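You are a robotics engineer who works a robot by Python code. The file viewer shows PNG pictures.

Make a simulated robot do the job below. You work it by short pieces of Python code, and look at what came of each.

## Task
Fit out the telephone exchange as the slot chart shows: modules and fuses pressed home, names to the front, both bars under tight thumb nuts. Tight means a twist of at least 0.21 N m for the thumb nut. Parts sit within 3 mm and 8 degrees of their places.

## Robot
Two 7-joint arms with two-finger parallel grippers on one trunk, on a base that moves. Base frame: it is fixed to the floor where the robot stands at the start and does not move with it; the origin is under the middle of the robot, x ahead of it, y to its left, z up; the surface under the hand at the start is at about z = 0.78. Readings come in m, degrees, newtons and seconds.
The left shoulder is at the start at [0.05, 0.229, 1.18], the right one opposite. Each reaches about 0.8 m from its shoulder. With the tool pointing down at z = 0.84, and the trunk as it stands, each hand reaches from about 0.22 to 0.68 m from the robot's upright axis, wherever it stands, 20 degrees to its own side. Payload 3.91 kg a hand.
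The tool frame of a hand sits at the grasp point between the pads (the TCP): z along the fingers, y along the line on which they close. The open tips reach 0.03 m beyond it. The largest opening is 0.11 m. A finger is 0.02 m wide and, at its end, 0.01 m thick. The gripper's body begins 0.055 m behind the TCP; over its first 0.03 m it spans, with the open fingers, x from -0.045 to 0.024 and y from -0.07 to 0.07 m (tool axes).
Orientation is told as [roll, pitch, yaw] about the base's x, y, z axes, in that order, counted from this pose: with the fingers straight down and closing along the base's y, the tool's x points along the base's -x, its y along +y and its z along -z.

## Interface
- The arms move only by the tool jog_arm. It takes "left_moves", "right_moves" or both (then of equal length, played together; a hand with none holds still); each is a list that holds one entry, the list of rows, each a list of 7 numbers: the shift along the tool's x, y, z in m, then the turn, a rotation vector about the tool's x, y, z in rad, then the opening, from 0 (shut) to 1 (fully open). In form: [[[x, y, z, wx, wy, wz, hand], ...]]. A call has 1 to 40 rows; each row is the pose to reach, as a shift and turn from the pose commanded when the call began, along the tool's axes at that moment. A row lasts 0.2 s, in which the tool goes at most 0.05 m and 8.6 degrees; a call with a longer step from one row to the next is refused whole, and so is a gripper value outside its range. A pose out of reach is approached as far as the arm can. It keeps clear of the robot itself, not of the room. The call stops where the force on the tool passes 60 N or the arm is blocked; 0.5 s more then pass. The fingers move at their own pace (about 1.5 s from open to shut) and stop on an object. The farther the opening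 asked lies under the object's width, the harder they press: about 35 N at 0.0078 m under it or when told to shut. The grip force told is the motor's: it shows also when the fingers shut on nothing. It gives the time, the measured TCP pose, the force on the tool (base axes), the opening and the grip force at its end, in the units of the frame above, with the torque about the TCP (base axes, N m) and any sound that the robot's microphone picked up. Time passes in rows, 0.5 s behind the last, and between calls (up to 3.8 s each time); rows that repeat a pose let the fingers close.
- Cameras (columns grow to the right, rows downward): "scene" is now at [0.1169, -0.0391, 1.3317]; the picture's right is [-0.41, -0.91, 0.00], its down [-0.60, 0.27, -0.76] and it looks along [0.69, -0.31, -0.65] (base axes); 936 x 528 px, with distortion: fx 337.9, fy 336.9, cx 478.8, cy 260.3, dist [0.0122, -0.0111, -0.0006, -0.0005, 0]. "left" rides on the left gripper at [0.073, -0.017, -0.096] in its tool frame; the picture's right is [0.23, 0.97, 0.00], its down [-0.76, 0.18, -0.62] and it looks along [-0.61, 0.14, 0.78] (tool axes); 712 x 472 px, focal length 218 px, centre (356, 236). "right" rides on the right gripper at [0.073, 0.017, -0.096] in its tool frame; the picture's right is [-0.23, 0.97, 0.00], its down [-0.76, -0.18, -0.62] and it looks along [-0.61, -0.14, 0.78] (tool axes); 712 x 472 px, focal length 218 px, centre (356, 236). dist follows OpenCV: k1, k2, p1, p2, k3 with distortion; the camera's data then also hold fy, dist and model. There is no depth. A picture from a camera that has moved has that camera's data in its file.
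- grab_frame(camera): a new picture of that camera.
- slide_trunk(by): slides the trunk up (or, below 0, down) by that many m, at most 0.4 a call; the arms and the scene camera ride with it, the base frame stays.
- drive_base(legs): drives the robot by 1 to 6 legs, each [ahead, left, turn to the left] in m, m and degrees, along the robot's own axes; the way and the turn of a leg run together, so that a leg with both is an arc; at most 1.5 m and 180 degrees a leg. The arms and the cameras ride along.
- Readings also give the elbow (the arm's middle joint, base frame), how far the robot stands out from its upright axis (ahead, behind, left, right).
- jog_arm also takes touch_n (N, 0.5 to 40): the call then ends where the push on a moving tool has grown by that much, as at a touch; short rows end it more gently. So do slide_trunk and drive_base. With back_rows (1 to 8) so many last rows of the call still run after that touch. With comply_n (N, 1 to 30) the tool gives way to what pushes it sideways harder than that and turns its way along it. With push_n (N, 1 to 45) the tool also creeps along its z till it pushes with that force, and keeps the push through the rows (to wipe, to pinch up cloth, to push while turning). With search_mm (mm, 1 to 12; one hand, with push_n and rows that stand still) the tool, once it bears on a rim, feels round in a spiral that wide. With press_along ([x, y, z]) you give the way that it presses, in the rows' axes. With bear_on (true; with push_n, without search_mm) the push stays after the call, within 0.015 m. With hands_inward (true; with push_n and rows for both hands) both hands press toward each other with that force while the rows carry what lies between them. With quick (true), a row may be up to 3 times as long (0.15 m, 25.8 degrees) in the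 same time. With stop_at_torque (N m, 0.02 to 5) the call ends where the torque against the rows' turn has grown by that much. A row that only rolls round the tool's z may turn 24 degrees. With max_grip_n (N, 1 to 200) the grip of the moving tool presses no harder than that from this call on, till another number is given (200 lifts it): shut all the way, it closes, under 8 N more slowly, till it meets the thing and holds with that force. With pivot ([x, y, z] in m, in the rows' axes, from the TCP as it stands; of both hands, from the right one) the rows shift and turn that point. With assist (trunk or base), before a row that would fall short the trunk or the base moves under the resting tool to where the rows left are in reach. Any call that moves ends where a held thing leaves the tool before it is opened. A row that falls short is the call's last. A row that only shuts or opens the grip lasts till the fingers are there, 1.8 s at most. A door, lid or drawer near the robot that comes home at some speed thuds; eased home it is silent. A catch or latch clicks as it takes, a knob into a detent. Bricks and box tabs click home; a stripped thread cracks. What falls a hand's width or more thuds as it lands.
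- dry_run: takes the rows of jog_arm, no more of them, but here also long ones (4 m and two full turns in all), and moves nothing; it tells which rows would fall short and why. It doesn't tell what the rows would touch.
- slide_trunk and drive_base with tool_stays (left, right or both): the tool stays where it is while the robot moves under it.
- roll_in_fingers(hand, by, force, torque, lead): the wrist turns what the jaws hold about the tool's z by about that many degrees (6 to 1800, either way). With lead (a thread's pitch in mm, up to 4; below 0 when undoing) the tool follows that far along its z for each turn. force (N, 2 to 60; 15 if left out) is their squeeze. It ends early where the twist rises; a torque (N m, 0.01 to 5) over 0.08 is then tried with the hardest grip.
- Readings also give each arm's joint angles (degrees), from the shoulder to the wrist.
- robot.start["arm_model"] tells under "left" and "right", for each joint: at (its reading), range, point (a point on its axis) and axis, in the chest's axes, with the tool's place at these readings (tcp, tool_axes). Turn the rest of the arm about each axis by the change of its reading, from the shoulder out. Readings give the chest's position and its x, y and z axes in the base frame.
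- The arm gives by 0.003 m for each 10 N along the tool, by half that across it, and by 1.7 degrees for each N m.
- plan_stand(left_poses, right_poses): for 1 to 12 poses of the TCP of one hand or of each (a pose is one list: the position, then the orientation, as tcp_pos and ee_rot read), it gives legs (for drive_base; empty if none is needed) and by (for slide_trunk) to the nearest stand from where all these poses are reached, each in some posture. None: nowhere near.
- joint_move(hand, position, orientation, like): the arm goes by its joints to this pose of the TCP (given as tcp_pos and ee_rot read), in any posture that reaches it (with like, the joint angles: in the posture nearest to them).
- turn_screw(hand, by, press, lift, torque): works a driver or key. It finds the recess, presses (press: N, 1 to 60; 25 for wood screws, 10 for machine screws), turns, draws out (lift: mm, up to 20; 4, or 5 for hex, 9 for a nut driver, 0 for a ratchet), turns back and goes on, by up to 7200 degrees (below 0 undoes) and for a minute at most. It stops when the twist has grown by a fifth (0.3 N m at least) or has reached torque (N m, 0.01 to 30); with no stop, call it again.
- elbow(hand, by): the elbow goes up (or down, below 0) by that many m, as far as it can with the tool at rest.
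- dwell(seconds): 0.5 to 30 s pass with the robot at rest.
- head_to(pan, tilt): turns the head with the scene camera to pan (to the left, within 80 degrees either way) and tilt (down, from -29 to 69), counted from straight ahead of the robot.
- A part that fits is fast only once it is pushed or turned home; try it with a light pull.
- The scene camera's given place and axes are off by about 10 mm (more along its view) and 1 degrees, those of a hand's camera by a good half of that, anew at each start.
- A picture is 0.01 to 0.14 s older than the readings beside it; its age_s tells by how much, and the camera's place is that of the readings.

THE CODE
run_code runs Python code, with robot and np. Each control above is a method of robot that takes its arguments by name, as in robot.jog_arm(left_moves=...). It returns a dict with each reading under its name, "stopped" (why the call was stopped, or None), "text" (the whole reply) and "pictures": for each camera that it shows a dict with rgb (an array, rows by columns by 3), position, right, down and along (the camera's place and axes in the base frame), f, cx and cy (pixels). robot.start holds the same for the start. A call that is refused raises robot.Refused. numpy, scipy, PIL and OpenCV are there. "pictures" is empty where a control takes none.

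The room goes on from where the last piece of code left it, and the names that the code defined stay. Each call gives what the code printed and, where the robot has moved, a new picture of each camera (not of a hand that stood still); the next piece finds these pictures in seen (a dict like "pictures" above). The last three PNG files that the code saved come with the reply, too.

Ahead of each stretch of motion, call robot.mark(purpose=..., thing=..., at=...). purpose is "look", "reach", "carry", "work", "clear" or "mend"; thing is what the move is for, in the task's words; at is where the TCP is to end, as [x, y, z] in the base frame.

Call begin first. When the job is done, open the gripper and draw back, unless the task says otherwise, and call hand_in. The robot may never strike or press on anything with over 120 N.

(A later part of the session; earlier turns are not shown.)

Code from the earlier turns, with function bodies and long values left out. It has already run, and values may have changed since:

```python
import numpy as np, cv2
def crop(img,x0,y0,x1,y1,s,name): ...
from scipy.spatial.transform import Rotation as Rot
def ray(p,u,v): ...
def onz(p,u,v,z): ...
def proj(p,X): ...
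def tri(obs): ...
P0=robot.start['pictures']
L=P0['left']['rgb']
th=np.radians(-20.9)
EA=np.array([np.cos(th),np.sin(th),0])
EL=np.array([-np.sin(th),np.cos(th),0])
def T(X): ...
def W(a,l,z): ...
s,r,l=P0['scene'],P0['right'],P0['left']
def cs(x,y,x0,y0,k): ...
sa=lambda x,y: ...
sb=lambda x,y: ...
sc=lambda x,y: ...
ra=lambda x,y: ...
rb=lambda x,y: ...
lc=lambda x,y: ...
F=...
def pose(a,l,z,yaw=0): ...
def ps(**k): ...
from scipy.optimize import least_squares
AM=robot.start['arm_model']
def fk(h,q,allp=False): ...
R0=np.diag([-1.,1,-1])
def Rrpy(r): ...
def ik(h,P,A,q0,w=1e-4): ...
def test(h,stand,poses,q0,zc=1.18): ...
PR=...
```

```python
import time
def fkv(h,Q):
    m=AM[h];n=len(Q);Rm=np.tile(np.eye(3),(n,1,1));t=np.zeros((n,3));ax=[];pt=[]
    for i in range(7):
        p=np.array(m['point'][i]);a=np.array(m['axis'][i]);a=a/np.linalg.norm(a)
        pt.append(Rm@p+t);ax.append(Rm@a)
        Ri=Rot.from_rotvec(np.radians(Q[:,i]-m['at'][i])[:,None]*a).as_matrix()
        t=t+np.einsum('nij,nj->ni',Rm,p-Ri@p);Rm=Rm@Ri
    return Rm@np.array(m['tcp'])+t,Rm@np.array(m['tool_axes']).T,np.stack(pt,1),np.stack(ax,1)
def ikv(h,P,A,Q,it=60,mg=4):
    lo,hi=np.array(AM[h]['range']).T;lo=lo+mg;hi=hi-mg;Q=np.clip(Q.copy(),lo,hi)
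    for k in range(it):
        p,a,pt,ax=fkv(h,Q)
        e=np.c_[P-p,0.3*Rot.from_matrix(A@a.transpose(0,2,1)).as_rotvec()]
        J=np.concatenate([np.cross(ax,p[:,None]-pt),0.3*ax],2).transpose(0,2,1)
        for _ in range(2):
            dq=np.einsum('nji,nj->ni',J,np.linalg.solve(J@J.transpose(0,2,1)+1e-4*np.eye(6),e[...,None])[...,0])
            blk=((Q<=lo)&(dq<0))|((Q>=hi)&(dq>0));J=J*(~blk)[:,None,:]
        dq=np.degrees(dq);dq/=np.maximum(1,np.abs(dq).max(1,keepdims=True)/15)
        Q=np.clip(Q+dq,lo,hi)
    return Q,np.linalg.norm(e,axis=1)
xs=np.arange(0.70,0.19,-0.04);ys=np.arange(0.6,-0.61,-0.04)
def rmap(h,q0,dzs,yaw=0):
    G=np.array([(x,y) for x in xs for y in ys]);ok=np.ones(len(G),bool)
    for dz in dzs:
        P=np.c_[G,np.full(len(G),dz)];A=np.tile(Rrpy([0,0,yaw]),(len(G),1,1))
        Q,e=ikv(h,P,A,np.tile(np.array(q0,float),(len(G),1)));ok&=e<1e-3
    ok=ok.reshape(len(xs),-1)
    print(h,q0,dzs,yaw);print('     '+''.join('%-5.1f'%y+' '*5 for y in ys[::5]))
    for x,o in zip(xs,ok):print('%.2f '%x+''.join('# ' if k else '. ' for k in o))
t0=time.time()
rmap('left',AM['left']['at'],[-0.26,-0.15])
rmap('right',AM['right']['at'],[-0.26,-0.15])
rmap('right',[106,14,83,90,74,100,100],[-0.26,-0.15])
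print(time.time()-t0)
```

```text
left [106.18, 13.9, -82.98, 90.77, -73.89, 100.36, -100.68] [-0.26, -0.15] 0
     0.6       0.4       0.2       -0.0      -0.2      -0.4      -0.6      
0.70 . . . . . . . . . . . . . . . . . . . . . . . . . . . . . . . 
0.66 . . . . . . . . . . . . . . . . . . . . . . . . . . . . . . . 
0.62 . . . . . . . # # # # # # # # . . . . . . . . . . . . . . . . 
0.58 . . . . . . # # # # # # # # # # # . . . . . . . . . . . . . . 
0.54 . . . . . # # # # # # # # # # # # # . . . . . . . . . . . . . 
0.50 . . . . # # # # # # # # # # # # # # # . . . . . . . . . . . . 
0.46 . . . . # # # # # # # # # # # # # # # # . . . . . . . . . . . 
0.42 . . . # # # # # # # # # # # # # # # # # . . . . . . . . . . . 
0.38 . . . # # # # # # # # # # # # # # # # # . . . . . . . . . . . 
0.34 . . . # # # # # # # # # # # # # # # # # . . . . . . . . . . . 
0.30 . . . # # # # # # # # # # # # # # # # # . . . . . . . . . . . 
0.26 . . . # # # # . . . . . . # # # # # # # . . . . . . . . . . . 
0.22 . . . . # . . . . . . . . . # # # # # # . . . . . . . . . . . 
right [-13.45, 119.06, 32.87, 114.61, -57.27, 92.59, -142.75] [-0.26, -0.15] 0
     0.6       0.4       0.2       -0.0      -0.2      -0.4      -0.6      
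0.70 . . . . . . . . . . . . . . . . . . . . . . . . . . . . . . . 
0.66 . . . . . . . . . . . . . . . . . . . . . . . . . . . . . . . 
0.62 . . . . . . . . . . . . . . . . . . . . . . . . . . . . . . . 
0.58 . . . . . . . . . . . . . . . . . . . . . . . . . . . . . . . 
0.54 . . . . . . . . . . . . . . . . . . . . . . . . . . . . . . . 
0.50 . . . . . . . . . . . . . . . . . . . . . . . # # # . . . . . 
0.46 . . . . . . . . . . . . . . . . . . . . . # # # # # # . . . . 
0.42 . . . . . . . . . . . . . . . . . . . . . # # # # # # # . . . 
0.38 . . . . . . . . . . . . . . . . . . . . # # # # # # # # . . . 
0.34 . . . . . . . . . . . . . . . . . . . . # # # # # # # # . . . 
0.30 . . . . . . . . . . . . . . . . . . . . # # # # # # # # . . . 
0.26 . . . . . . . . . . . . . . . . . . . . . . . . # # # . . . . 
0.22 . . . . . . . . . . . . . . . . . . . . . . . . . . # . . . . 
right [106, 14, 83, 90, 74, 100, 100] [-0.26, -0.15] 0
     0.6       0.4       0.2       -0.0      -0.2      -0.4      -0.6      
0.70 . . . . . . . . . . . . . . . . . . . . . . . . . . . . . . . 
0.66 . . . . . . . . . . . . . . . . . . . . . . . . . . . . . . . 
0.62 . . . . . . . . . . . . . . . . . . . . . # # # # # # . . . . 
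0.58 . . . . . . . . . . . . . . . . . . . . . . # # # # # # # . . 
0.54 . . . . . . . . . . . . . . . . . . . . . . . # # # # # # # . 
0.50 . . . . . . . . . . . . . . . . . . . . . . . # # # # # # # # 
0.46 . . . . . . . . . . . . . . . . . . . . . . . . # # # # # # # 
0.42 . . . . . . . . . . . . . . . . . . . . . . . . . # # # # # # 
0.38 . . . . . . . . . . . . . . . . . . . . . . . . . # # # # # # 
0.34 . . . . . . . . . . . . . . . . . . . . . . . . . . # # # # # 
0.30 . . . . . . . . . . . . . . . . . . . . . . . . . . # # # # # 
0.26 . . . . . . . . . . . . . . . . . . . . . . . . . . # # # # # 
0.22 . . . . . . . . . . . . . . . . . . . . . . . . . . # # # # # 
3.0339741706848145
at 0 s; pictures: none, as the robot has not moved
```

```python
rng=np.random.default_rng(0)
def allik(h,P,A,n=300,mg=3):
    lo,hi=np.array(AM[h]['range']).T
    Q,e=ikv(h,np.tile(P,(n,1)),np.tile(A,(n,1,1)),rng.uniform(lo,hi,(n,7)),mg=mg)
    Q=Q[e<1e-3];m=np.minimum(Q-lo,hi-Q).min(1);el=fkv(h,Q)[2][:,3] if len(Q) else None
    return Q,m,el
for P in([0.416,0,-0.043],[0.58,-0.2,-0.2],[0.33,0.05,-0.2]):
    Q,m,el=allik('right',np.array(P),Rrpy([0,0,0]));o=np.argsort(-m);print(P,len(Q))
    out=[]
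    for i in o:
        if all(np.abs(Q[i]-q).max()>25 for q in out): out.append(Q[i]);print(np.round(Q[i]),round(m[i]),np.round(el[i],2))
```

```text
[0.416, 0, -0.043] 96
[ 129.   11. -111.   91.  -52.   80. -111.] 34 [ 0.29 -0.27  0.19]
[ 129.   11. -112.   91.  129.  -79.   68.] 34 [ 0.29 -0.27  0.19]
[ 105.   14.  -82.   91.  -75.  101. -100.] 14 [ 0.34 -0.28  0.08]
[ 105.   14.  -82.   91.  105. -102.   80.] 13 [ 0.34 -0.28  0.08]
[ 148.   -2. -137.   91.  -22.   65. -131.] 10 [ 0.23 -0.21  0.26]
[ 150.   -3. -139.   91.  161.  -65.   47.] 3 [ 0.22 -0.2   0.26]
[0.58, -0.2, -0.2] 77
[  99.   28. -109.   67.  103.  -80.   36.] 35 [ 0.33 -0.36  0.04]
[  96.   29. -103.   67.  -81.   83. -143.] 29 [ 0.33 -0.36  0.02]
[ 86.  30. -84.  67.  85. -92.  37.] 23 [ 0.33 -0.36 -0.02]
[  82.   29.  -77.   67. -100.   96. -143.] 19 [ 0.33 -0.36 -0.04]
[ 109.   23. -129.   67.  -60.   70. -148.] 18 [ 0.33 -0.34  0.08]
[  72.   25.  -58.   67.   65. -105.   34.] 10 [ 0.33 -0.35 -0.08]
[ 113.   20. -139.   67.  129.  -66.   29.] 8 [ 0.33 -0.32  0.1 ]
[  69.   23.  -51.   67. -121.  108. -148.] 7 [ 0.33 -0.34 -0.09]
[0.33, 0.05, -0.2] 74
[ 101.    6. -102.  107.  -82.   77.  -81.] 29 [ 0.36 -0.24  0.05]
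[ 91.   7. -93. 107.  91. -87. 100.] 28 [ 0.36 -0.25  0.01]
[ 116.    1. -115.  107.  110.  -62.   95.] 24 [ 0.33 -0.22  0.13]
[ 132.   -9. -129.  107.  -47.   44.  -99.] 14 [ 0.28 -0.16  0.2 ]
[  75.    6.  -79.  107. -102.  103.  -82.] 12 [ 0.35 -0.24 -0.08]
[ 137.  -13. -132.  107.  142.  -40.   75.] 10 [ 0.26 -0.15  0.21]
[ 144.  -20. -138.  107.  -20.   36. -119.] 3 [ 0.23 -0.11  0.22]
[  67.    4.  -71.  107.   71. -112.   96.] 3 [ 0.34 -0.23 -0.12]
at 0 s; pictures: none, as the robot has not moved
```

```python
def margin(h,stand,poses,seeds,zc=1.18,mg=8):
    a0,l0,hd=stand;Rb=Rot.from_euler('z',hd,degrees=True).as_matrix()
    P=np.array([Rb.T@np.array([a-a0,l_-l0,z-zc]) for a,l_,z,y in poses]);A=np.array([Rb.T@Rrpy([0,0,y]) for a,l_,z,y in poses])
    res=[]
    for sd in seeds:
        Q,e=ikv(h,P,A,np.tile(np.array(sd,float),(len(P),1)),mg=mg,it=40)
        res.append((Q,e))
    return res
PR=[(.85,-.43,1.03,0),(.85,-.43,.92,0),(.85,-.2,1.03,0),(.85,-.08,.92,0),(.85,.09,.92,0),(.85,.09,1.03,0),(.585,.34,1.03,0),(.585,.34,.92,0),(.585,.265,.92,0),(.585,.1,.92,0),(.585,-.06,1.03,0),(.585,-.06,.92,0),(.57,-.33,.83,0),(.62,-.22,.83,0),(.53,-.09,.92,0)]
seeds=[[100,25,-100,90,-75,85,-100],[100,25,-100,90,105,-85,60]]
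for a0 in(0.20,0.25):
  for hd in(0,20,35,50,65):
    for l0 in(-0.15,-0.08,0,0.07):
        res=margin('right',(a0,l0,hd),PR,seeds)
        print(a0,hd,l0,[''.join('#' if x<1e-3 else '.' for x in e) for Q,e in res])
for a in(0.95,1.0,1.05,1.1): ps(right_poses=[pose(a,-.1,1.0)])
```

```text
0.2 0 -0.15 ['..........#####', '##........#####']
0.2 0 -0.08 ['..#.......#####', '..#.......#####']
0.2 0 0 ['..#......######', '..#......######']
0.2 0 0.07 ['...#.....######', '..##.....######']
0.2 20 -0.15 ['####.....######', '####.....######']
0.2 20 -0.08 ['..##.....######', '####.....######']
0.2 20 0 ['..####..######.', '######..######.']
0.2 20 0.07 ['..############.', '##############.']
0.2 35 -0.15 ['####.....###.##', '####.....###.##']
0.2 35 -0.08 ['..####..######.', '######..######.']
0.2 35 0 ['..########..##.', '##########..##.']
0.2 35 0.07 ['..########..##.', '##########..##.']
0.2 50 -0.15 ['######..####.#.', '######..####.#.']
0.2 50 -0.08 ['..########..##.', '##########..##.']
0.2 50 0 ['..########..##.', '##########..##.']
0.2 50 0.07 ['..#######....#.', '#########...##.']
0.2 65 -0.15 ['..########.....', '##########.....']
0.2 65 -0.08 ['..########.....', '##########.....']
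0.2 65 0 ['..#######...##.', '#########...##.']
0.2 65 0.07 ['..#######...##.', '..#######...##.']
0.25 0 -0.15 ['###.......#####', '###.......#####']
0.25 0 -0.08 ['..##......#####', '####......#####']
0.25 0 0 ['..##.....######', '####.....######']
0.25 0 0.07 ['..####...#####.', '..####...#####.']
0.25 20 -0.15 ['####.....###.##', '####.....###.##']
0.25 20 -0.08 ['######...###.#.', '######...###.#.']
0.25 20 0 ['..####..##..##.', '######..##..##.']
0.25 20 0.07 ['..########..##.', '##########..##.']
0.25 35 -0.15 ['######...###.#.', '######...###.#.']
0.25 35 -0.08 ['######..##.....', '######..##.....']
0.25 35 0 ['..########..#..', '##########..#..']
0.25 35 0.07 ['..#######...##.', '#########...##.']
0.25 50 -0.15 ['######..##.....', '######..##.....']
0.25 50 -0.08 ['..########.....', '##########.....']
0.25 50 0 ['..#######...#..', '#########...#..']
0.25 50 0.07 ['..#######...##.', '#########...##.']
0.25 65 -0.15 ['.#########.....', '.#########.....']
0.25 65 -0.08 ['..#######......', '.########......']
0.25 65 0 ['..#######...##.', '.########...##.']
0.25 65 0.07 ['...######...#..', '##.######...#..']
legs: [[0.225, -0.15, 0.0], [0.0, 0.0, 60.0]]
by: -0.1
legs: [[0.225, -0.15, 0.0], [0.0, 0.0, 60.0]]
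by: -0.1
legs: [[0.225, -0.15, 0.0], [0.0, 0.0, 60.0]]
by: -0.1
legs: None
by: None
at 0 s; pictures: scene
```

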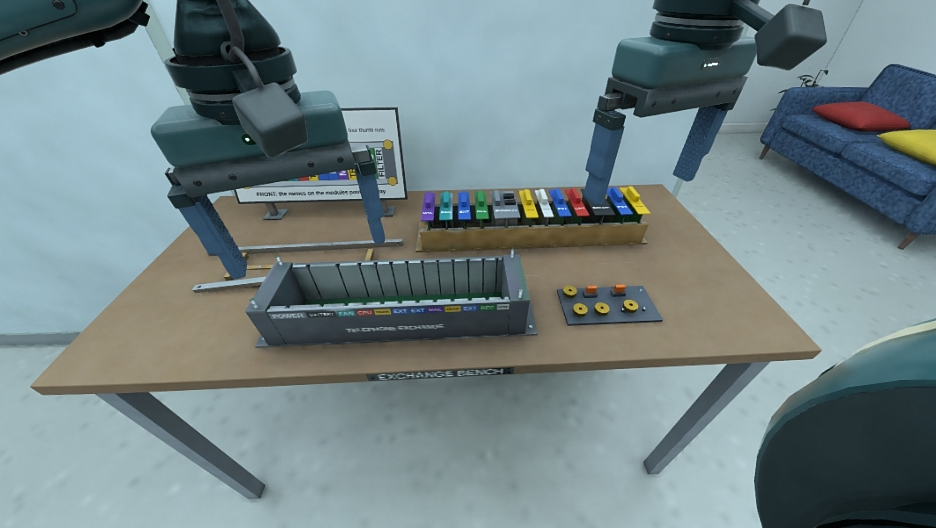

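```python
PR=[(.85,-.43,1.03,0),(.85,-.43,.92,0),(.85,-.2,1.03,0),(.85,.09,.92,0),(.85,.09,1.03,0),(.585,.335,1.03,0),(.585,.335,.92,0),(.585,.1,.92,0),(.585,-.06,1.03,0),(.585,-.06,.92,0),(.57,-.33,.83,0),(.57,-.22,.83,0),(.53,-.09,.92,0),(.53,.363,.92,0),(.64,.363,.92,0)]
out=[]
import itertools
for zc in(1.13,1.18,1.24):
 for a0,hd,l0 in itertools.product((0.17,0.20,0.23),(10,16,21,28),(0.02,0.06,0.10,0.14)):
    Rb=Rot.from_euler('z',hd,degrees=True).as_matrix()
    out.append(((zc,a0,hd,l0),np.array([Rb.T@np.array([a-a0,l_-l0,z-zc]) for a,l_,z,y in PR]),np.array([Rb.T@Rrpy([0,0,y]) for a,l_,z,y in PR])))
P=np.concatenate([o[1] for o in out]);A=np.concatenate([o[2] for o in out])
for sd in seeds:
    for mg in (5,12):
        Q,e=ikv('right',P,A,np.tile(np.array(sd,float),(len(P),1)),mg=mg,it=40)
        ok=(e<1e-3).reshape(len(out),-1);el=Q[:,3].reshape(len(out),-1)
        o=np.argsort(-(ok.sum(1)+el.min(1)/100))[:6]
        print(sd,mg)
        for i in o:print(out[i][0],''.join('#' if k else '.' for k in ok[i]),np.round(el[i].min()),np.round(el[i].max()))
```

```text
[100, 25, -100, 90, -75, 85, -100] 5
(1.24, 0.2, 16, 0.14) ..############# 47.0 138.0
(1.24, 0.17, 21, 0.1) ..############# 33.0 136.0
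(1.18, 0.2, 21, 0.14) ..##########.## 61.0 139.0
(1.24, 0.2, 21, 0.14) ..##########.## 56.0 139.0
(1.18, 0.2, 21, 0.1) ..##########.## 55.0 139.0
(1.18, 0.17, 28, 0.1) ..##########.## 55.0 139.0
[100, 25, -100, 90, -75, 85, -100] 12
(1.24, 0.2, 21, 0.1) ..######.###.## 50.0 132.0
(1.13, 0.17, 28, 0.06) ..#######.##.## 46.0 132.0
(1.18, 0.17, 21, 0.1) ...#########.## 41.0 132.0
(1.13, 0.17, 21, 0.1) ...#########.## 39.0 132.0
(1.24, 0.17, 28, 0.06) ..######.###.## 37.0 132.0
(1.24, 0.23, 28, 0.1) ..######..##.## 68.0 132.0
[100, 25, -100, 90, 105, -85, 60] 5
(1.13, 0.2, 28, 0.02) ############.## 33.0 139.0
(1.18, 0.2, 28, 0.02) ############.## 30.0 139.0
(1.13, 0.2, 21, 0.06) ############.## 24.0 139.0
(1.18, 0.23, 16, 0.1) ############.## 21.0 139.0
(1.24, 0.17, 28, 0.02) ##############. 19.0 138.0
(1.13, 0.23, 21, 0.06) #########.##.## 45.0 139.0
[100, 25, -100, 90, 105, -85, 60] 12
(1.24, 0.23, 28, 0.06) ########..##.## 46.0 132.0
(1.18, 0.2, 28, 0.06) ########..##.## 37.0 132.0
(1.18, 0.17, 28, 0.02) ############... 31.0 132.0
(1.18, 0.23, 21, 0.1) ########..##.## 31.0 132.0
(1.24, 0.23, 28, 0.1) ########..##.## 30.0 132.0
(1.24, 0.2, 28, 0.06) ########..##.## 28.0 132.0
at 0 s; pictures: none, as the robot has not moved
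```

```python
from scipy.spatial.transform import Slerp
LAST=dict(robot.start);CMD={};LOG=[]
def meas(h,r=None):
    r=r or LAST; return np.array(r[h+'_tcp_pos'],float),Rrpy(r[h+'_ee_rot'])
def upd(r):
    LAST.update({k:v for k,v in r.items() if k!='pictures'});LOG.append(r);return r
def sync(h):
    P,A=meas(h);CMD[h]=[P,A,CMD[h][2] if h in CMD else 1.0]
sync('left');sync('right')
def RT(yaw=0,pitch=0,roll=0):  # tool axes for an orientation given in bench axes
    return Rot.from_euler('z',np.degrees(th),degrees=True).as_matrix()@Rrpy([roll,pitch,yaw])
def path(h,wps,step=0.04,astep=7.0,blend=0.03,ease=True):
    P0_,A0,g0=CMD[h];pts=[(P0_,A0,g0)]+[(np.array(p,float),a,g) for p,a,g in wps]
    D=[];
    for (p,a,g),(q,b,k) in zip(pts[:-1],pts[1:]):
        ang=np.degrees(np.linalg.norm(Rot.from_matrix(a.T@b).as_rotvec()))
        D.append(max(np.linalg.norm(q-p),ang/astep*step,1e-5))
    S=np.r_[0,np.cumsum(D)];Pp=np.array([p for p,a,g in pts]);G=np.array([g for p,a,g in pts])
    sl=Slerp(S,Rot.from_matrix(np.array([a for p,a,g in pts])))
    lin=lambda s:np.array([np.interp(s,S,Pp[:,i]) for i in range(3)])
    def pos(s):
        for i in range(1,len(S)-1):
            b=min(blend if np.isscalar(blend) else blend[i-1],D[i-1]/2,D[i]/2)
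            if abs(s-S[i])<b:
                u=(s-S[i]+b)/(2*b);return (1-u)**2*lin(S[i]-b)+2*u*(1-u)*Pp[i]+u*u*lin(S[i]+b)
        return lin(s)
    n=max(1,int(np.ceil(S[-1]/step+(1.2 if ease else 0))))
    w=np.ones(n)
    if ease and n>=3:w[0]=0.5;w[-1]=0.35
    ss=np.cumsum(w)/w.sum()*S[-1];ss[-1]=S[-1]
    return [(pos(s),sl(s).as_matrix(),float(np.interp(s,S,G))) for s in ss]
def rows(h,ps_):
    P,A,g=CMD[h]
    return [[*map(float,A.T@(p-P)),*map(float,Rot.from_matrix(A.T@a).as_rotvec()),float(np.clip(k,0,1))] for p,a,k in ps_]
def brief(h,r=None):
    r=r or LAST;P,A=meas(h,r)
    e=Rot.from_matrix(RT().T@A);rp=Rot.from_matrix(Rot.from_euler('z',-th).as_matrix()@A@R0.T).as_euler('xyz',degrees=True)
    print(h,'t=%.1f'%r['t'],'P',T(P),'rpy',np.round(rp,1),'F',np.round(T(r[h+'_force']),1),'M',np.round(T(r[h+'_wrist_torque']),2),'w',r[h+'_width'],'g',r[h+'_grasp_force'],'q',np.round(r[h+'_joint angles']),'stop:',r['stopped'])
def run(h,ps_,show=True,**k):
    r=upd(robot.jog_arm(**{h+'_moves':[rows(h,ps_)]},**k))
    CMD[h]=list(ps_[-1])
    if r['stopped'] or any(x in k for x in('push_n','comply_n')): sync(h)
    if show: brief(h)
    return r
def dry(h,ps_):
    r=robot.dry_run(**{h+'_moves':[rows(h,ps_)]});print(r['text']);return r
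pl=path('left',[([0.41,0.2,1.13],Rrpy([0,0,0]),1),([0.33,0.40,1.10],Rrpy([0,0,0]),1)],blend=0.1)
dry('left',pl)
robot.mark(purpose='clear',thing='left hand out of the way of the slot chart and the exchange',at=[0.33,0.40,1.10])
r=run('left',pl);print(r['text'])
```

```text
every row is in reach
left t=2.8 P [0.1641 0.4921 1.0982] rpy [-0.1 -0.1 21. ] F [-0.1 -0.1 -0.6] M [0.01 0.03 0.  ] w 0.1098 g 0.0 q [  97.   88.  -76.  119.  -79.  108. -147.] stop: None
t: 2.8
left_tcp_pos: [0.3289, 0.4012, 1.0982]
left_ee_rot: [-0.1, -0.1, 0.1]
left_force: [-0.1, -0.1, -0.6]
left_wrist_torque: [0.02, 0.02, 0.0]
left_width: 0.1098
left_grasp_force: 0.0
left_joint angles: [97.3, 87.9, -76.0, 118.8, -79.1, 108.3, -147.3]
left_elbow: [0.079, 0.5372, 1.1882]
right_tcp_pos: [0.3523, -0.3274, 1.1661]
right_ee_rot: [0.0, 0.0, -0.1]
right_force: [0.0, 0.8, 1.1]
right_wrist_torque: [-0.01, -0.05, -0.02]
right_width: 0.11
right_grasp_force: 0.1
right_joint angles: [-13.5, 118.9, 32.8, 114.8, -57.5, 92.4, -142.7]
right_elbow: [0.1044, -0.4948, 1.3321]
left joints allow a turn about the tool's z of: [20.0, -320.0]
trunk travel left (down, up): [-0.4, 0.103]
robot x, y, heading: [-0.0019, -0.0012, -0.0]
stands out: [0.4, 0.295, 0.599, 0.569]
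chest position: [-0.0005, 0.0001, 1.182]
chest axes: [[1.0, 0.0, 0.0001], [0.0, 1.0, 0.0], [-0.0001, 0.0, 1.0]]
head pan, tilt: [-24.0, 40.7]
at 3 s; pictures: scene, left
```

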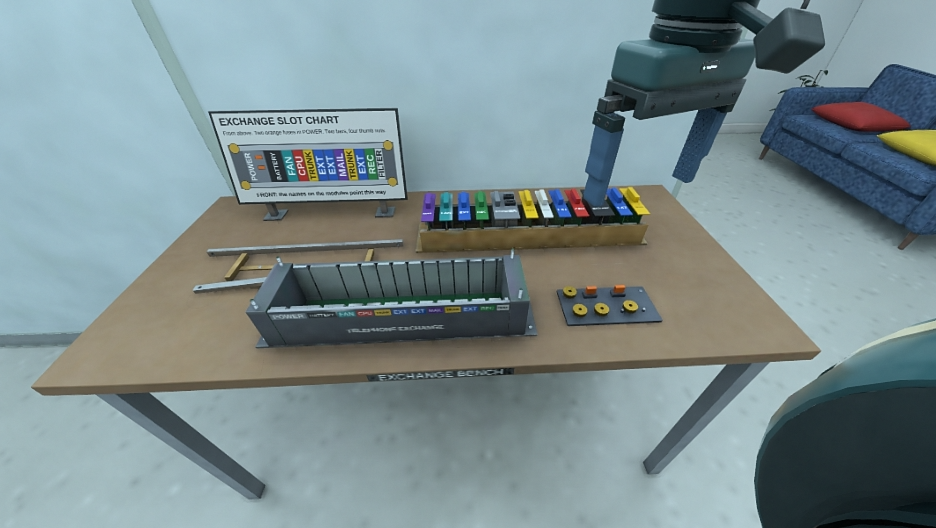

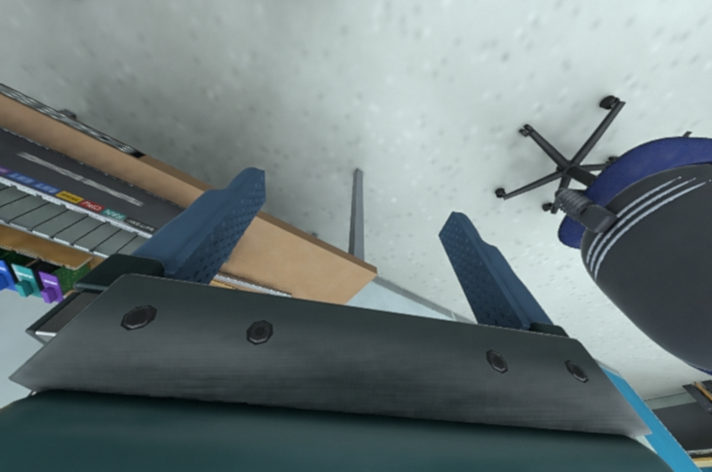

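```python
def grab(c,n=4):
    ps_=[robot.grab_frame(camera=c) for _ in range(n)]
    p=dict(ps_[-1]['pictures'][c]);p['rgb']=np.mean([q['pictures'][c]['rgb'].astype(float) for q in ps_],0).round().astype(np.uint8)
    p['reading']={k:v for k,v in LAST.items() if k not in('pictures','arm_model','text')};p['cam']=c
    return p
PIC={}
PIC['s0']=grab('scene',6)
crop(PIC['s0']['rgb'],200,100,415,225,7,'a.png')
crop(PIC['s0']['rgb'],180,225,415,305,7,'b.png')
print({k:v for k,v in PIC['s0'].items() if k not in('rgb','reading')})
```

```text
{'position': array([ 0.1169, -0.0391,  1.3335]), 'right': array([-0.4073, -0.9133,  0.    ]), 'down': array([-0.596 ,  0.2658, -0.7577]), 'along': array([ 0.692 , -0.3086, -0.6526]), 'f': 337.9, 'cx': 478.8, 'cy': 260.3, 'fy': 336.9, 'dist': array([ 0.0122, -0.0111, -0.0006, -0.0005,  0.    ]), 'model': 'radial', 'age_s': 0.034, 'cam': 'scene'}
at 3 s; pictures: a.png, b.png
```

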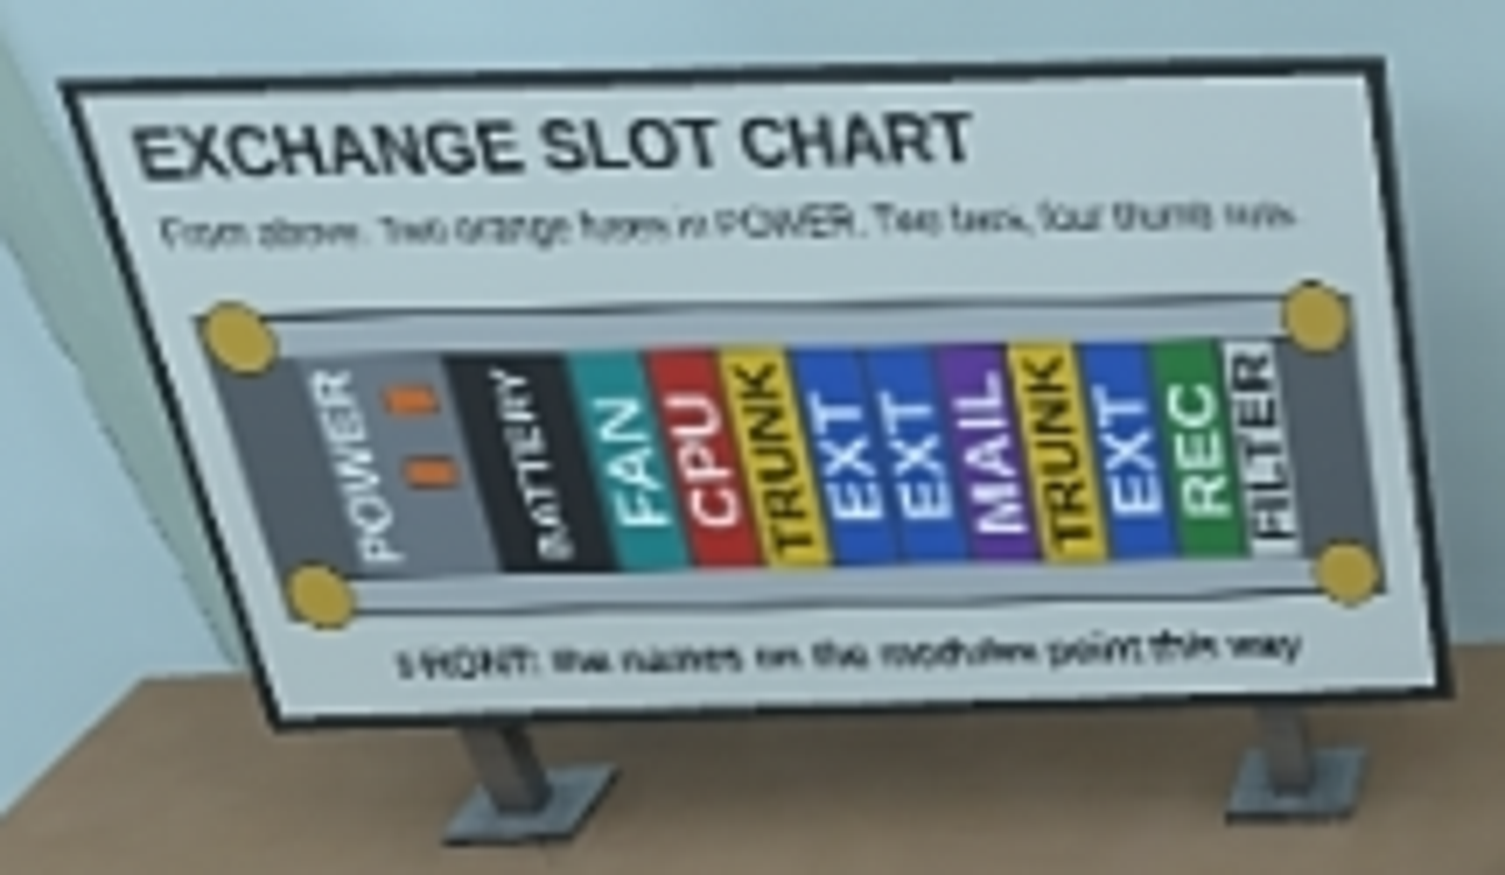

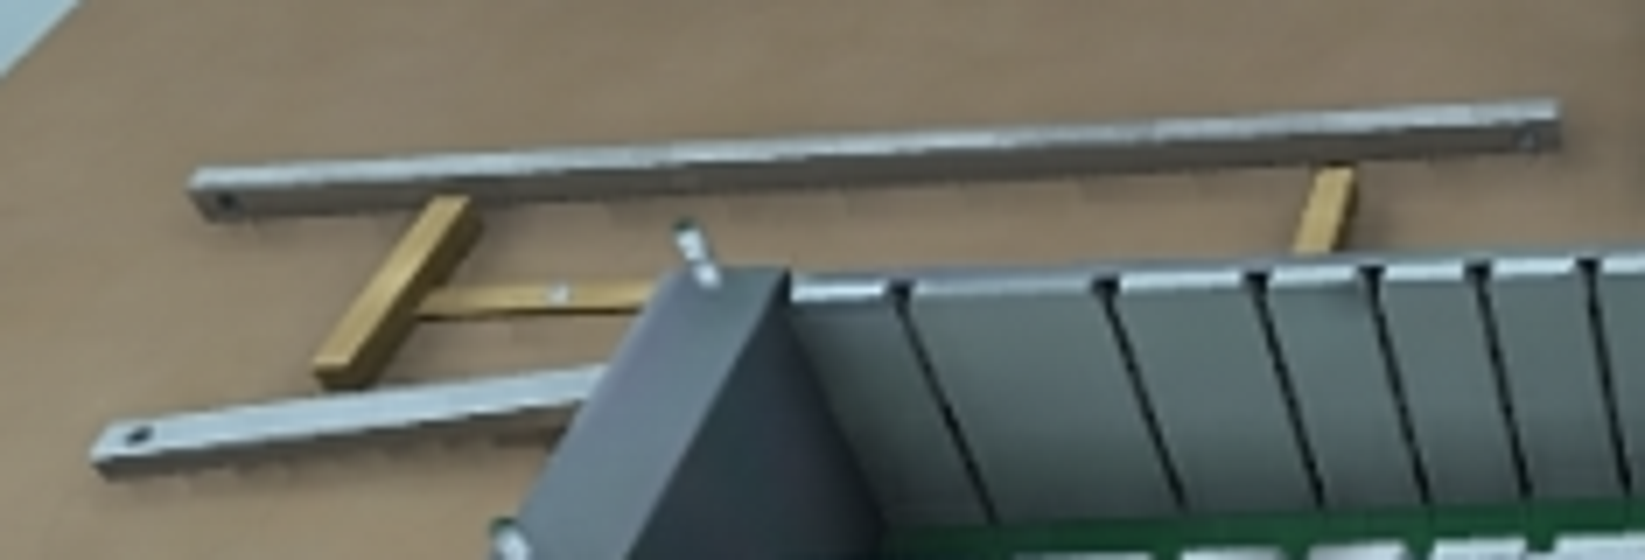

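```python
s=PIC['s0']
for n,uv in dict(mailFL=(106,250),trunk2FR=(1250,216),trunk2BR=(1180,87),mailBL=(122,114)).items():
    print(n,T(onz(s,*cs(*uv,400,170,5),0.88)))
PR=[(.847,-.42,1.04,0),(.847,-.42,.915,0),(.847,.09,.915,0),(.847,.09,1.04,0),(.585,.335,1.04,0),(.585,.335,.915,0),(.585,.1,.915,0),(.585,-.06,1.04,0),(.585,-.06,.915,0),(.61,-.32,.83,0),(.61,-.26,.83,0),(.57,-.22,.83,0),(.53,-.09,.92,0),(.53,.363,.92,0),(.64,.363,.92,0)]
for st,zc in[((0.20,0.06,21),1.18),((0.19,0.05,24),1.18),((0.18,0.05,24),1.18),((0.20,0.07,21),1.22),((0.21,0.08,19),1.18)]:
    res=margin('right',st,PR,seeds,zc=zc,mg=4)
    for Q,e in res[1:]:print(st,zc,''.join('#' if x<1e-3 else '.' for x in e),np.round(Q[:,3]),np.round(Q[:,1]))
# path of a plain joint move to the wide-reach posture
q0=np.array(LAST['right_joint angles'])
for q1 in([100,25,-100,110,105,-95,70],[100,25,-100,110,-75,95,70]):
    Q=q0+np.linspace(0,1,11)[:,None]*(np.array(q1)-q0);p,a,pt,ax=fkv('right',Q);print(np.round(np.c_[p,a[:,:,2],pt[:,3]],2))
```

```text
mailFL [0.8061 0.1069 0.88  ]
trunk2FR [ 0.805  -0.4517  0.88  ]
trunk2BR [ 0.9342 -0.47    0.88  ]
mailBL [0.9367 0.108  0.88  ]
(0.2, 0.06, 21) 1.18 ############.## [ 36.  33.  50.  51.  64.  63. 116. 135. 134. 112. 118. 128. 140.  62.  36.] [ 67.  65.  21.  22.  -9. -11.  33.  69.  67. 105.  98.  97.  73. -17. -19.]
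(0.19, 0.05, 24) 1.18 ############.## [ 37.  35.  49.  51.  63.  62. 116. 135. 133. 113. 119. 129. 140.  61.  34.] [ 70.  68.  24.  25.  -7.  -8.  35.  72.  70. 108. 101.  99.  75. -15. -18.]
(0.18, 0.05, 24) 1.18 ############.## [ 29.  26.  44.  46.  61.  60. 114. 133. 131. 111. 117. 127. 140.  60.  30.] [ 66.  64.  22.  23.  -7.  -8.  35.  71.  69. 106.  99.  98.  76. -15. -19.]
(0.2, 0.07, 21) 1.22 ############.## [ 33.  21.  48.  54.  68.  64. 115. 136. 131. 107. 113. 123. 140.  63.  38.] [ 66.  59.  21.  24.  -7. -10.  33.  72.  67. 100.  94.  93.  75. -16. -18.]
(0.21, 0.08, 19) 1.18 ############.## [ 31.  29.  54.  55.  70.  69. 119. 136. 135. 111. 118. 128. 140.  68.  46.] [ 64.  62.  23.  24.  -8.  -9.  34.  71.  69. 105.  98.  98.  75. -16. -17.]
[[ 0.35 -0.33 -0.02  0.    0.   -1.    0.1  -0.5   0.15]
 [ 0.37 -0.29 -0.01  0.14  0.53 -0.84  0.07 -0.52  0.11]
 [ 0.4  -0.27  0.03  0.33  0.84 -0.43  0.06 -0.53  0.06]
 [ 0.44 -0.28  0.08  0.52  0.85  0.02  0.07 -0.54  0.01]
 [ 0.49 -0.29  0.09  0.69  0.67  0.28  0.09 -0.53 -0.04]
 [ 0.55 -0.28  0.06  0.83  0.51  0.25  0.14 -0.52 -0.07]
 [ 0.58 -0.23 -0.    0.87  0.49 -0.    0.18 -0.5  -0.08]
 [ 0.57 -0.14 -0.07  0.74  0.57 -0.36  0.24 -0.47 -0.07]
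 [ 0.51 -0.07 -0.13  0.44  0.54 -0.72  0.28 -0.43 -0.05]
 [ 0.43 -0.05 -0.17  0.09  0.27 -0.96  0.32 -0.39 -0.01]
 [ 0.36 -0.09 -0.18 -0.17 -0.21 -0.96  0.34 -0.34  0.05]]
[[ 0.35 -0.33 -0.02  0.    0.   -1.    0.1  -0.5   0.15]
 [ 0.34 -0.37 -0.04  0.01  0.12 -0.99  0.07 -0.52  0.11]
 [ 0.34 -0.38 -0.07  0.01  0.26 -0.97  0.06 -0.53  0.06]
 [ 0.34 -0.37 -0.1  -0.02  0.39 -0.92  0.07 -0.54  0.01]
 [ 0.35 -0.33 -0.13 -0.07  0.48 -0.87  0.09 -0.53 -0.04]
 [ 0.36 -0.28 -0.15 -0.15  0.53 -0.83  0.14 -0.52 -0.07]
 [ 0.37 -0.22 -0.16 -0.24  0.51 -0.83  0.18 -0.5  -0.08]
 [ 0.37 -0.17 -0.16 -0.31  0.41 -0.85  0.24 -0.47 -0.07]
 [ 0.36 -0.12 -0.17 -0.34  0.25 -0.91  0.28 -0.43 -0.05]
 [ 0.35 -0.1  -0.17 -0.29  0.03 -0.96  0.32 -0.39 -0.01]
 [ 0.36 -0.09 -0.18 -0.17 -0.21 -0.96  0.34 -0.34  0.05]]
at 3 s; pictures: none, as the robot has not moved
```

```python
robot.mark(purpose='reach',thing='modules (drive up to the exchange bench)',at=[0.562,-0.341,1.166])
r=upd(robot.drive_base(legs=[[0.21,-0.014,0]]));print(r['text'])
sync('left');sync('right')
PIC['s1']=grab('scene',6);PIC['r1']=grab('right',6)
crop(PIC['r1']['rgb'],0,0,712,400,2.2,'a.png')
```

```text
t: 4.8
left_tcp_pos: [0.5428, 0.3841, 1.0987]
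left_ee_rot: [0.0, 0.0, -0.3]
left_force: [0.6, 0.2, 1.2]
left_wrist_torque: [-0.01, 0.01, 0.02]
left_width: 0.1098
left_grasp_force: 0.0
left_joint angles: [97.3, 87.8, -76.0, 118.8, -79.1, 108.3, -147.2]
left_elbow: [0.293, 0.5216, 1.1925]
right_tcp_pos: [0.5618, -0.344, 1.1661]
right_ee_rot: [0.2, 0.0, -0.3]
right_force: [0.0, -0.2, -0.4]
right_wrist_torque: [-0.01, -0.01, -0.02]
right_width: 0.11
right_grasp_force: 0.0
right_joint angles: [-13.5, 119.0, 32.8, 114.8, -57.5, 92.4, -142.7]
right_elbow: [0.3115, -0.5098, 1.334]
trunk travel left (down, up): [-0.402, 0.101]
robot x, y, heading: [0.2104, -0.014, -0.2]
stands out: [0.4, 0.295, 0.599, 0.569]
chest position: [0.211, -0.0138, 1.1822]
chest axes: [[1.0, -0.0042, -0.0003], [0.0042, 1.0, 0.0001], [0.0003, -0.0001, 1.0]]
head pan, tilt: [-24.0, 40.7]
at 5 s; pictures: scene, right, left, a.png
```

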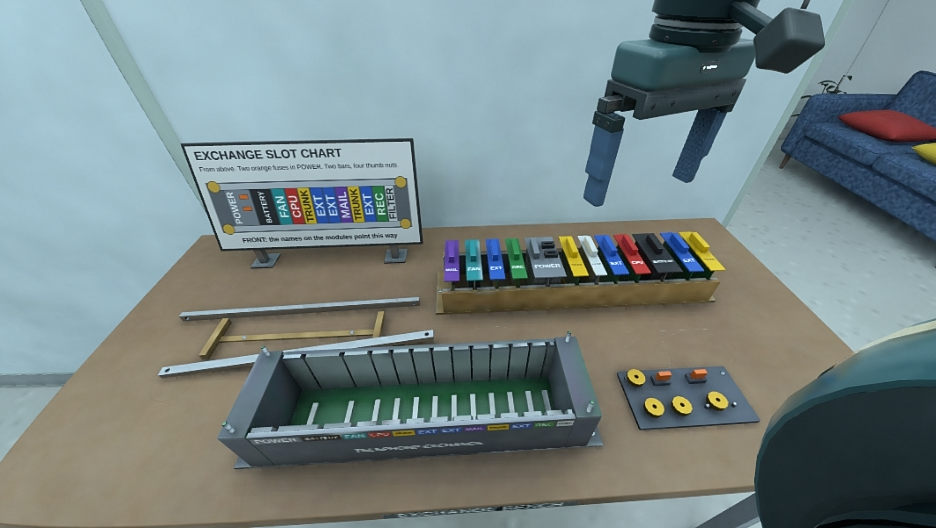

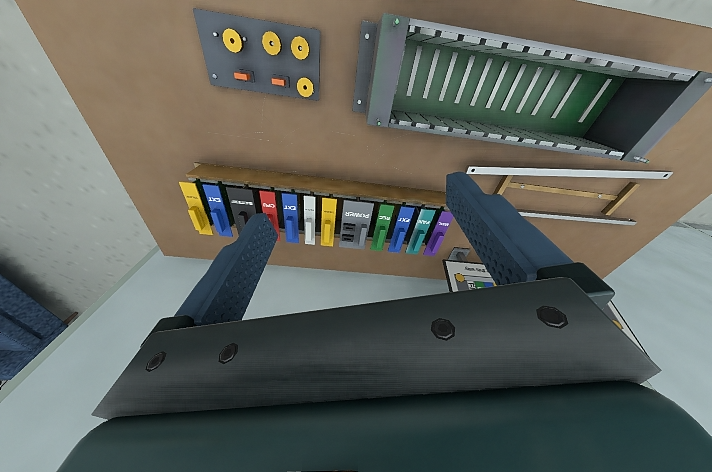

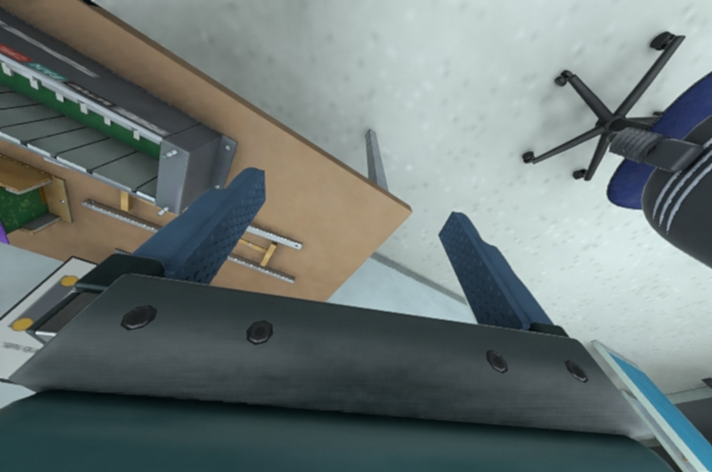

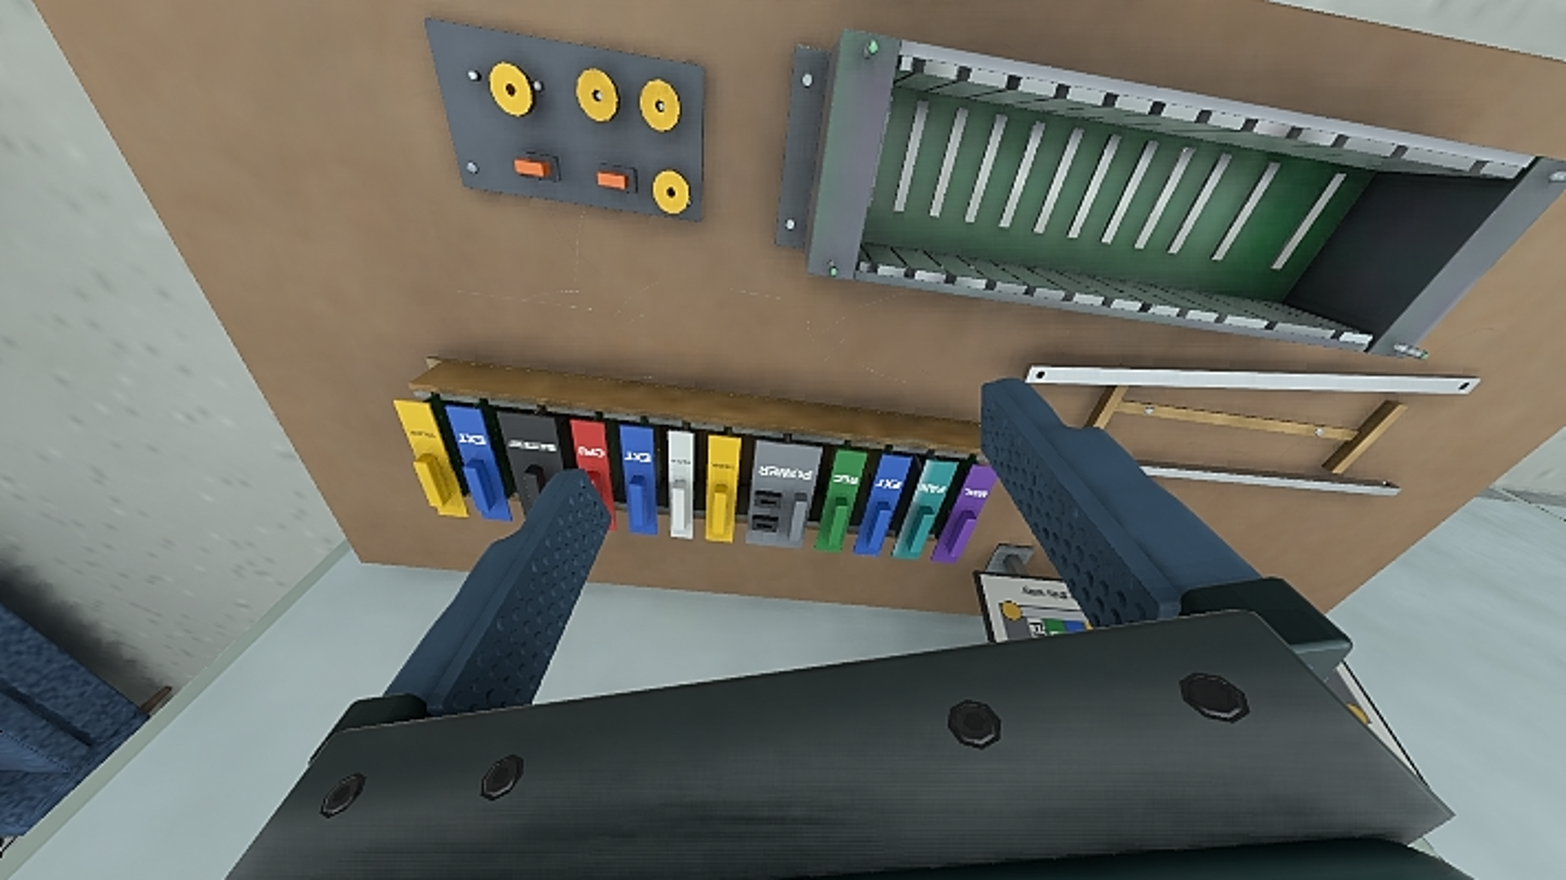

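```python
def chest():
    return np.array(LAST['chest position']),np.array(LAST['chest axes']).T
def ikw(h,P,A,seed,mg=6):
    c,Rc=chest();Q,e=ikv(h,(Rc.T@(P-c))[None],(Rc.T@A)[None],np.array([seed],float),mg=mg);return Q[0],e[0]
def rpy(A): return list(map(float,Rot.from_matrix(A@R0.T).as_euler('xyz',degrees=True)))
Pt=W(0.68,0.0,1.04);At=RT(180)
q,e=ikw('right',Pt,At,[105,30,-105,110,-75,90,60]);print(q,e,rpy(At))
q0=np.array(LAST['right_joint angles']);Q=q0+np.linspace(0,1,9)[:,None]*(q-q0);p,a,pt,ax=fkv('right',Q);c,Rc=chest()
print(np.round(np.c_[T(p@Rc.T+c),a[:,:,2]],2))
robot.mark(purpose='reach',thing='FILTER module (arm into its working posture, passing over the slots)',at=list(map(float,Pt)))
r=upd(robot.joint_move(hand='right',position=list(map(float,Pt)),orientation=rpy(At),like=list(map(float,q))));print(r['text'])
CMD['right']=[Pt,At,1.0];brief('right')
PIC['r2']=grab('right',6);PIC['s2']=grab('scene',4)
crop(PIC['r2']['rgb'],0,0,712,400,2.2,'a.png')
```

```text
[ 110.4658   52.8403 -106.3465  111.066   -78.5326   85.8515   76.7007] 8.790754764564832e-17 [0.0, 0.0, 159.1]
[[ 0.65 -0.12  1.17  0.   -0.   -1.  ]
 [ 0.66 -0.17  1.15  0.04  0.1  -0.99]
 [ 0.66 -0.18  1.12  0.07  0.21 -0.97]
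 [ 0.66 -0.17  1.09  0.07  0.32 -0.94]
 [ 0.67 -0.14  1.06  0.04  0.4  -0.92]
 [ 0.67 -0.09  1.04 -0.01  0.41 -0.91]
 [ 0.67 -0.04  1.04 -0.05  0.35 -0.94]
 [ 0.67 -0.01  1.03 -0.05  0.21 -0.98]
 [ 0.68 -0.    1.04  0.   -0.   -1.  ]]
t: 9.6
left_tcp_pos: [0.5429, 0.3842, 1.0987]
left_ee_rot: [0.0, 0.0, -0.3]
left_force: [0.0, 1.2, 0.0]
left_wrist_torque: [0.01, 0.0, 0.02]
left_width: 0.1098
left_grasp_force: 0.1
left_joint angles: [78.1, 87.7, -57.2, 119.1, -79.8, 108.5, -147.1]
left_elbow: [0.2915, 0.5227, 1.19]
right_tcp_pos: [0.6348, -0.2422, 1.0402]
right_ee_rot: [0.1, -0.1, 159.1]
right_force: [-0.1, 0.3, -0.4]
right_wrist_torque: [0.01, -0.02, 0.01]
right_width: 0.11
right_grasp_force: 0.1
right_joint angles: [106.4, 53.1, -101.9, 111.0, -80.4, 87.9, 77.2]
right_elbow: [0.4531, -0.4822, 1.2409]
trunk travel left (down, up): [-0.402, 0.101]
robot x, y, heading: [0.2109, -0.0141, -0.2]
stands out: [0.515, 0.295, 0.6, 0.531]
chest position: [0.2116, -0.0149, 1.1855]
chest axes: [[1.0, -0.0042, 0.0001], [0.0042, 1.0, 0.0], [-0.0001, 0.0, 1.0]]
head pan, tilt: [-24.0, 40.7]
right t=9.6 P [0.6794 0.0002 1.0402] rpy [  0.1  -0.1 180. ] F [-0.2  0.2 -0.4] M [ 0.02 -0.02  0.01] w 0.11 g 0.1 q [ 106.   53. -102.  111.  -80.   88.   77.] stop: None
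at 10 s; pictures: scene, right, a.png
```

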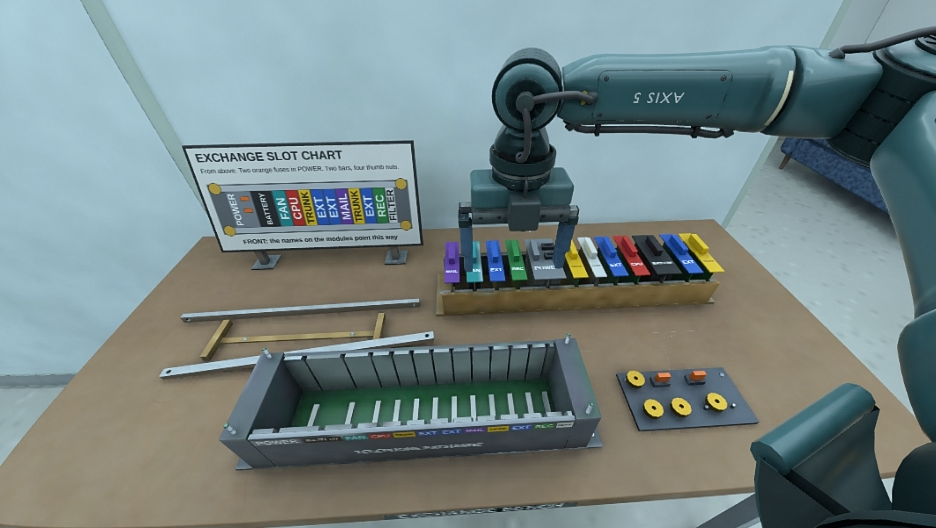

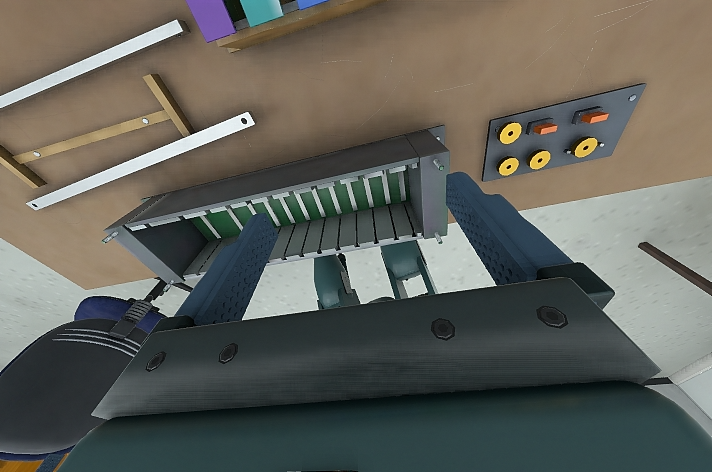

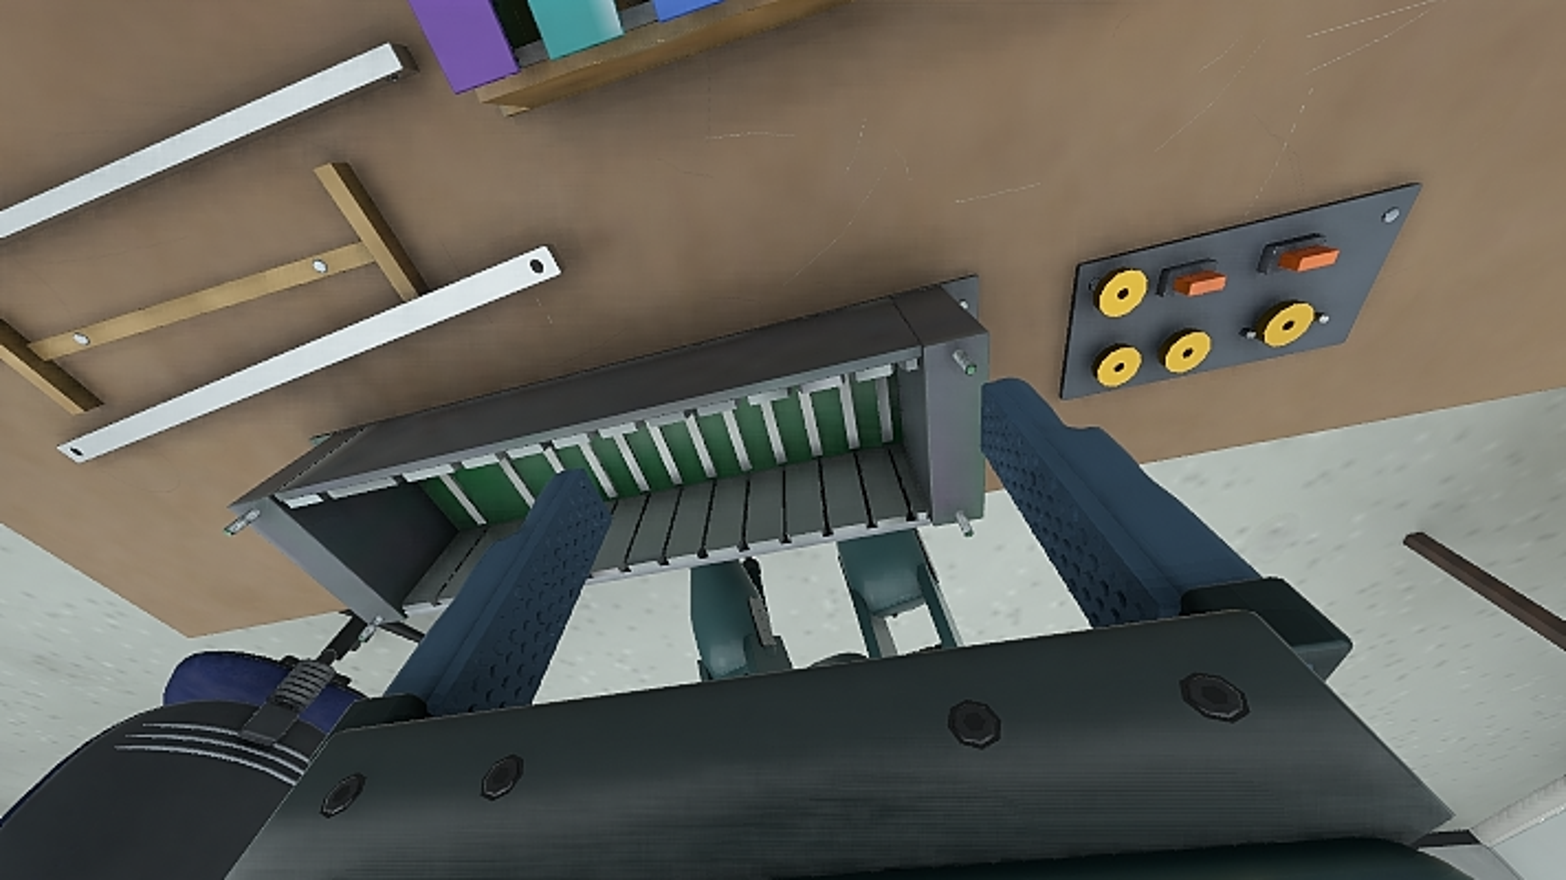

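```python
Pt=W(0.847,-0.195,1.0)
pl=path('right',[(Pt,RT(180),0.024/0.11)])
dry('right',pl)
robot.mark(purpose='reach',thing='FILTER module',at=list(map(float,Pt)))
r=run('right',pl)
PIC['r3']=grab('right',6);PIC['s3']=grab('scene',4);print(r['text'])
crop(PIC['r3']['rgb'],0,0,712,400,2.2,'a.png')
```

```text
every row is in reach
right t=11.6 P [ 0.8448 -0.1945  0.9995] rpy [   0.    -0.1 -179.9] F [ 0.4  0.  -1.4] M [-0.01 -0.01 -0.04] w 0.0236 g 0.1 q [  99.   61. -104.   71.  -84.   86.   29.] stop: None
t: 11.6
left_tcp_pos: [0.5429, 0.3842, 1.0988]
left_ee_rot: [0.0, 0.0, -0.3]
left_force: [-0.5, 0.3, 0.2]
left_wrist_torque: [-0.02, -0.01, 0.01]
left_width: 0.1098
left_grasp_force: 0.1
left_joint angles: [78.1, 87.7, -57.2, 119.1, -79.9, 108.4, -147.1]
left_elbow: [0.2941, 0.5234, 1.1898]
right_tcp_pos: [0.7198, -0.4831, 0.9995]
right_ee_rot: [0.0, -0.1, 159.2]
right_force: [0.4, -0.1, -1.4]
right_wrist_torque: [-0.01, -0.01, -0.04]
right_width: 0.0236
right_grasp_force: 0.1
right_joint angles: [99.1, 61.4, -103.5, 70.9, -84.1, 86.4, 29.2]
right_elbow: [0.4218, -0.51, 1.2085]
right joints allow a turn about the tool's z of: [140.0, -200.0]
trunk travel left (down, up): [-0.405, 0.098]
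robot x, y, heading: [0.2109, -0.0141, -0.2]
stands out: [0.602, 0.295, 0.6, 0.554]
chest position: [0.2115, -0.015, 1.1859]
chest axes: [[1.0, -0.0042, 0.0001], [0.0042, 1.0, 0.0001], [-0.0001, -0.0001, 1.0]]
head pan, tilt: [-24.0, 40.7]
at 12 s; pictures: scene, right, a.png
```

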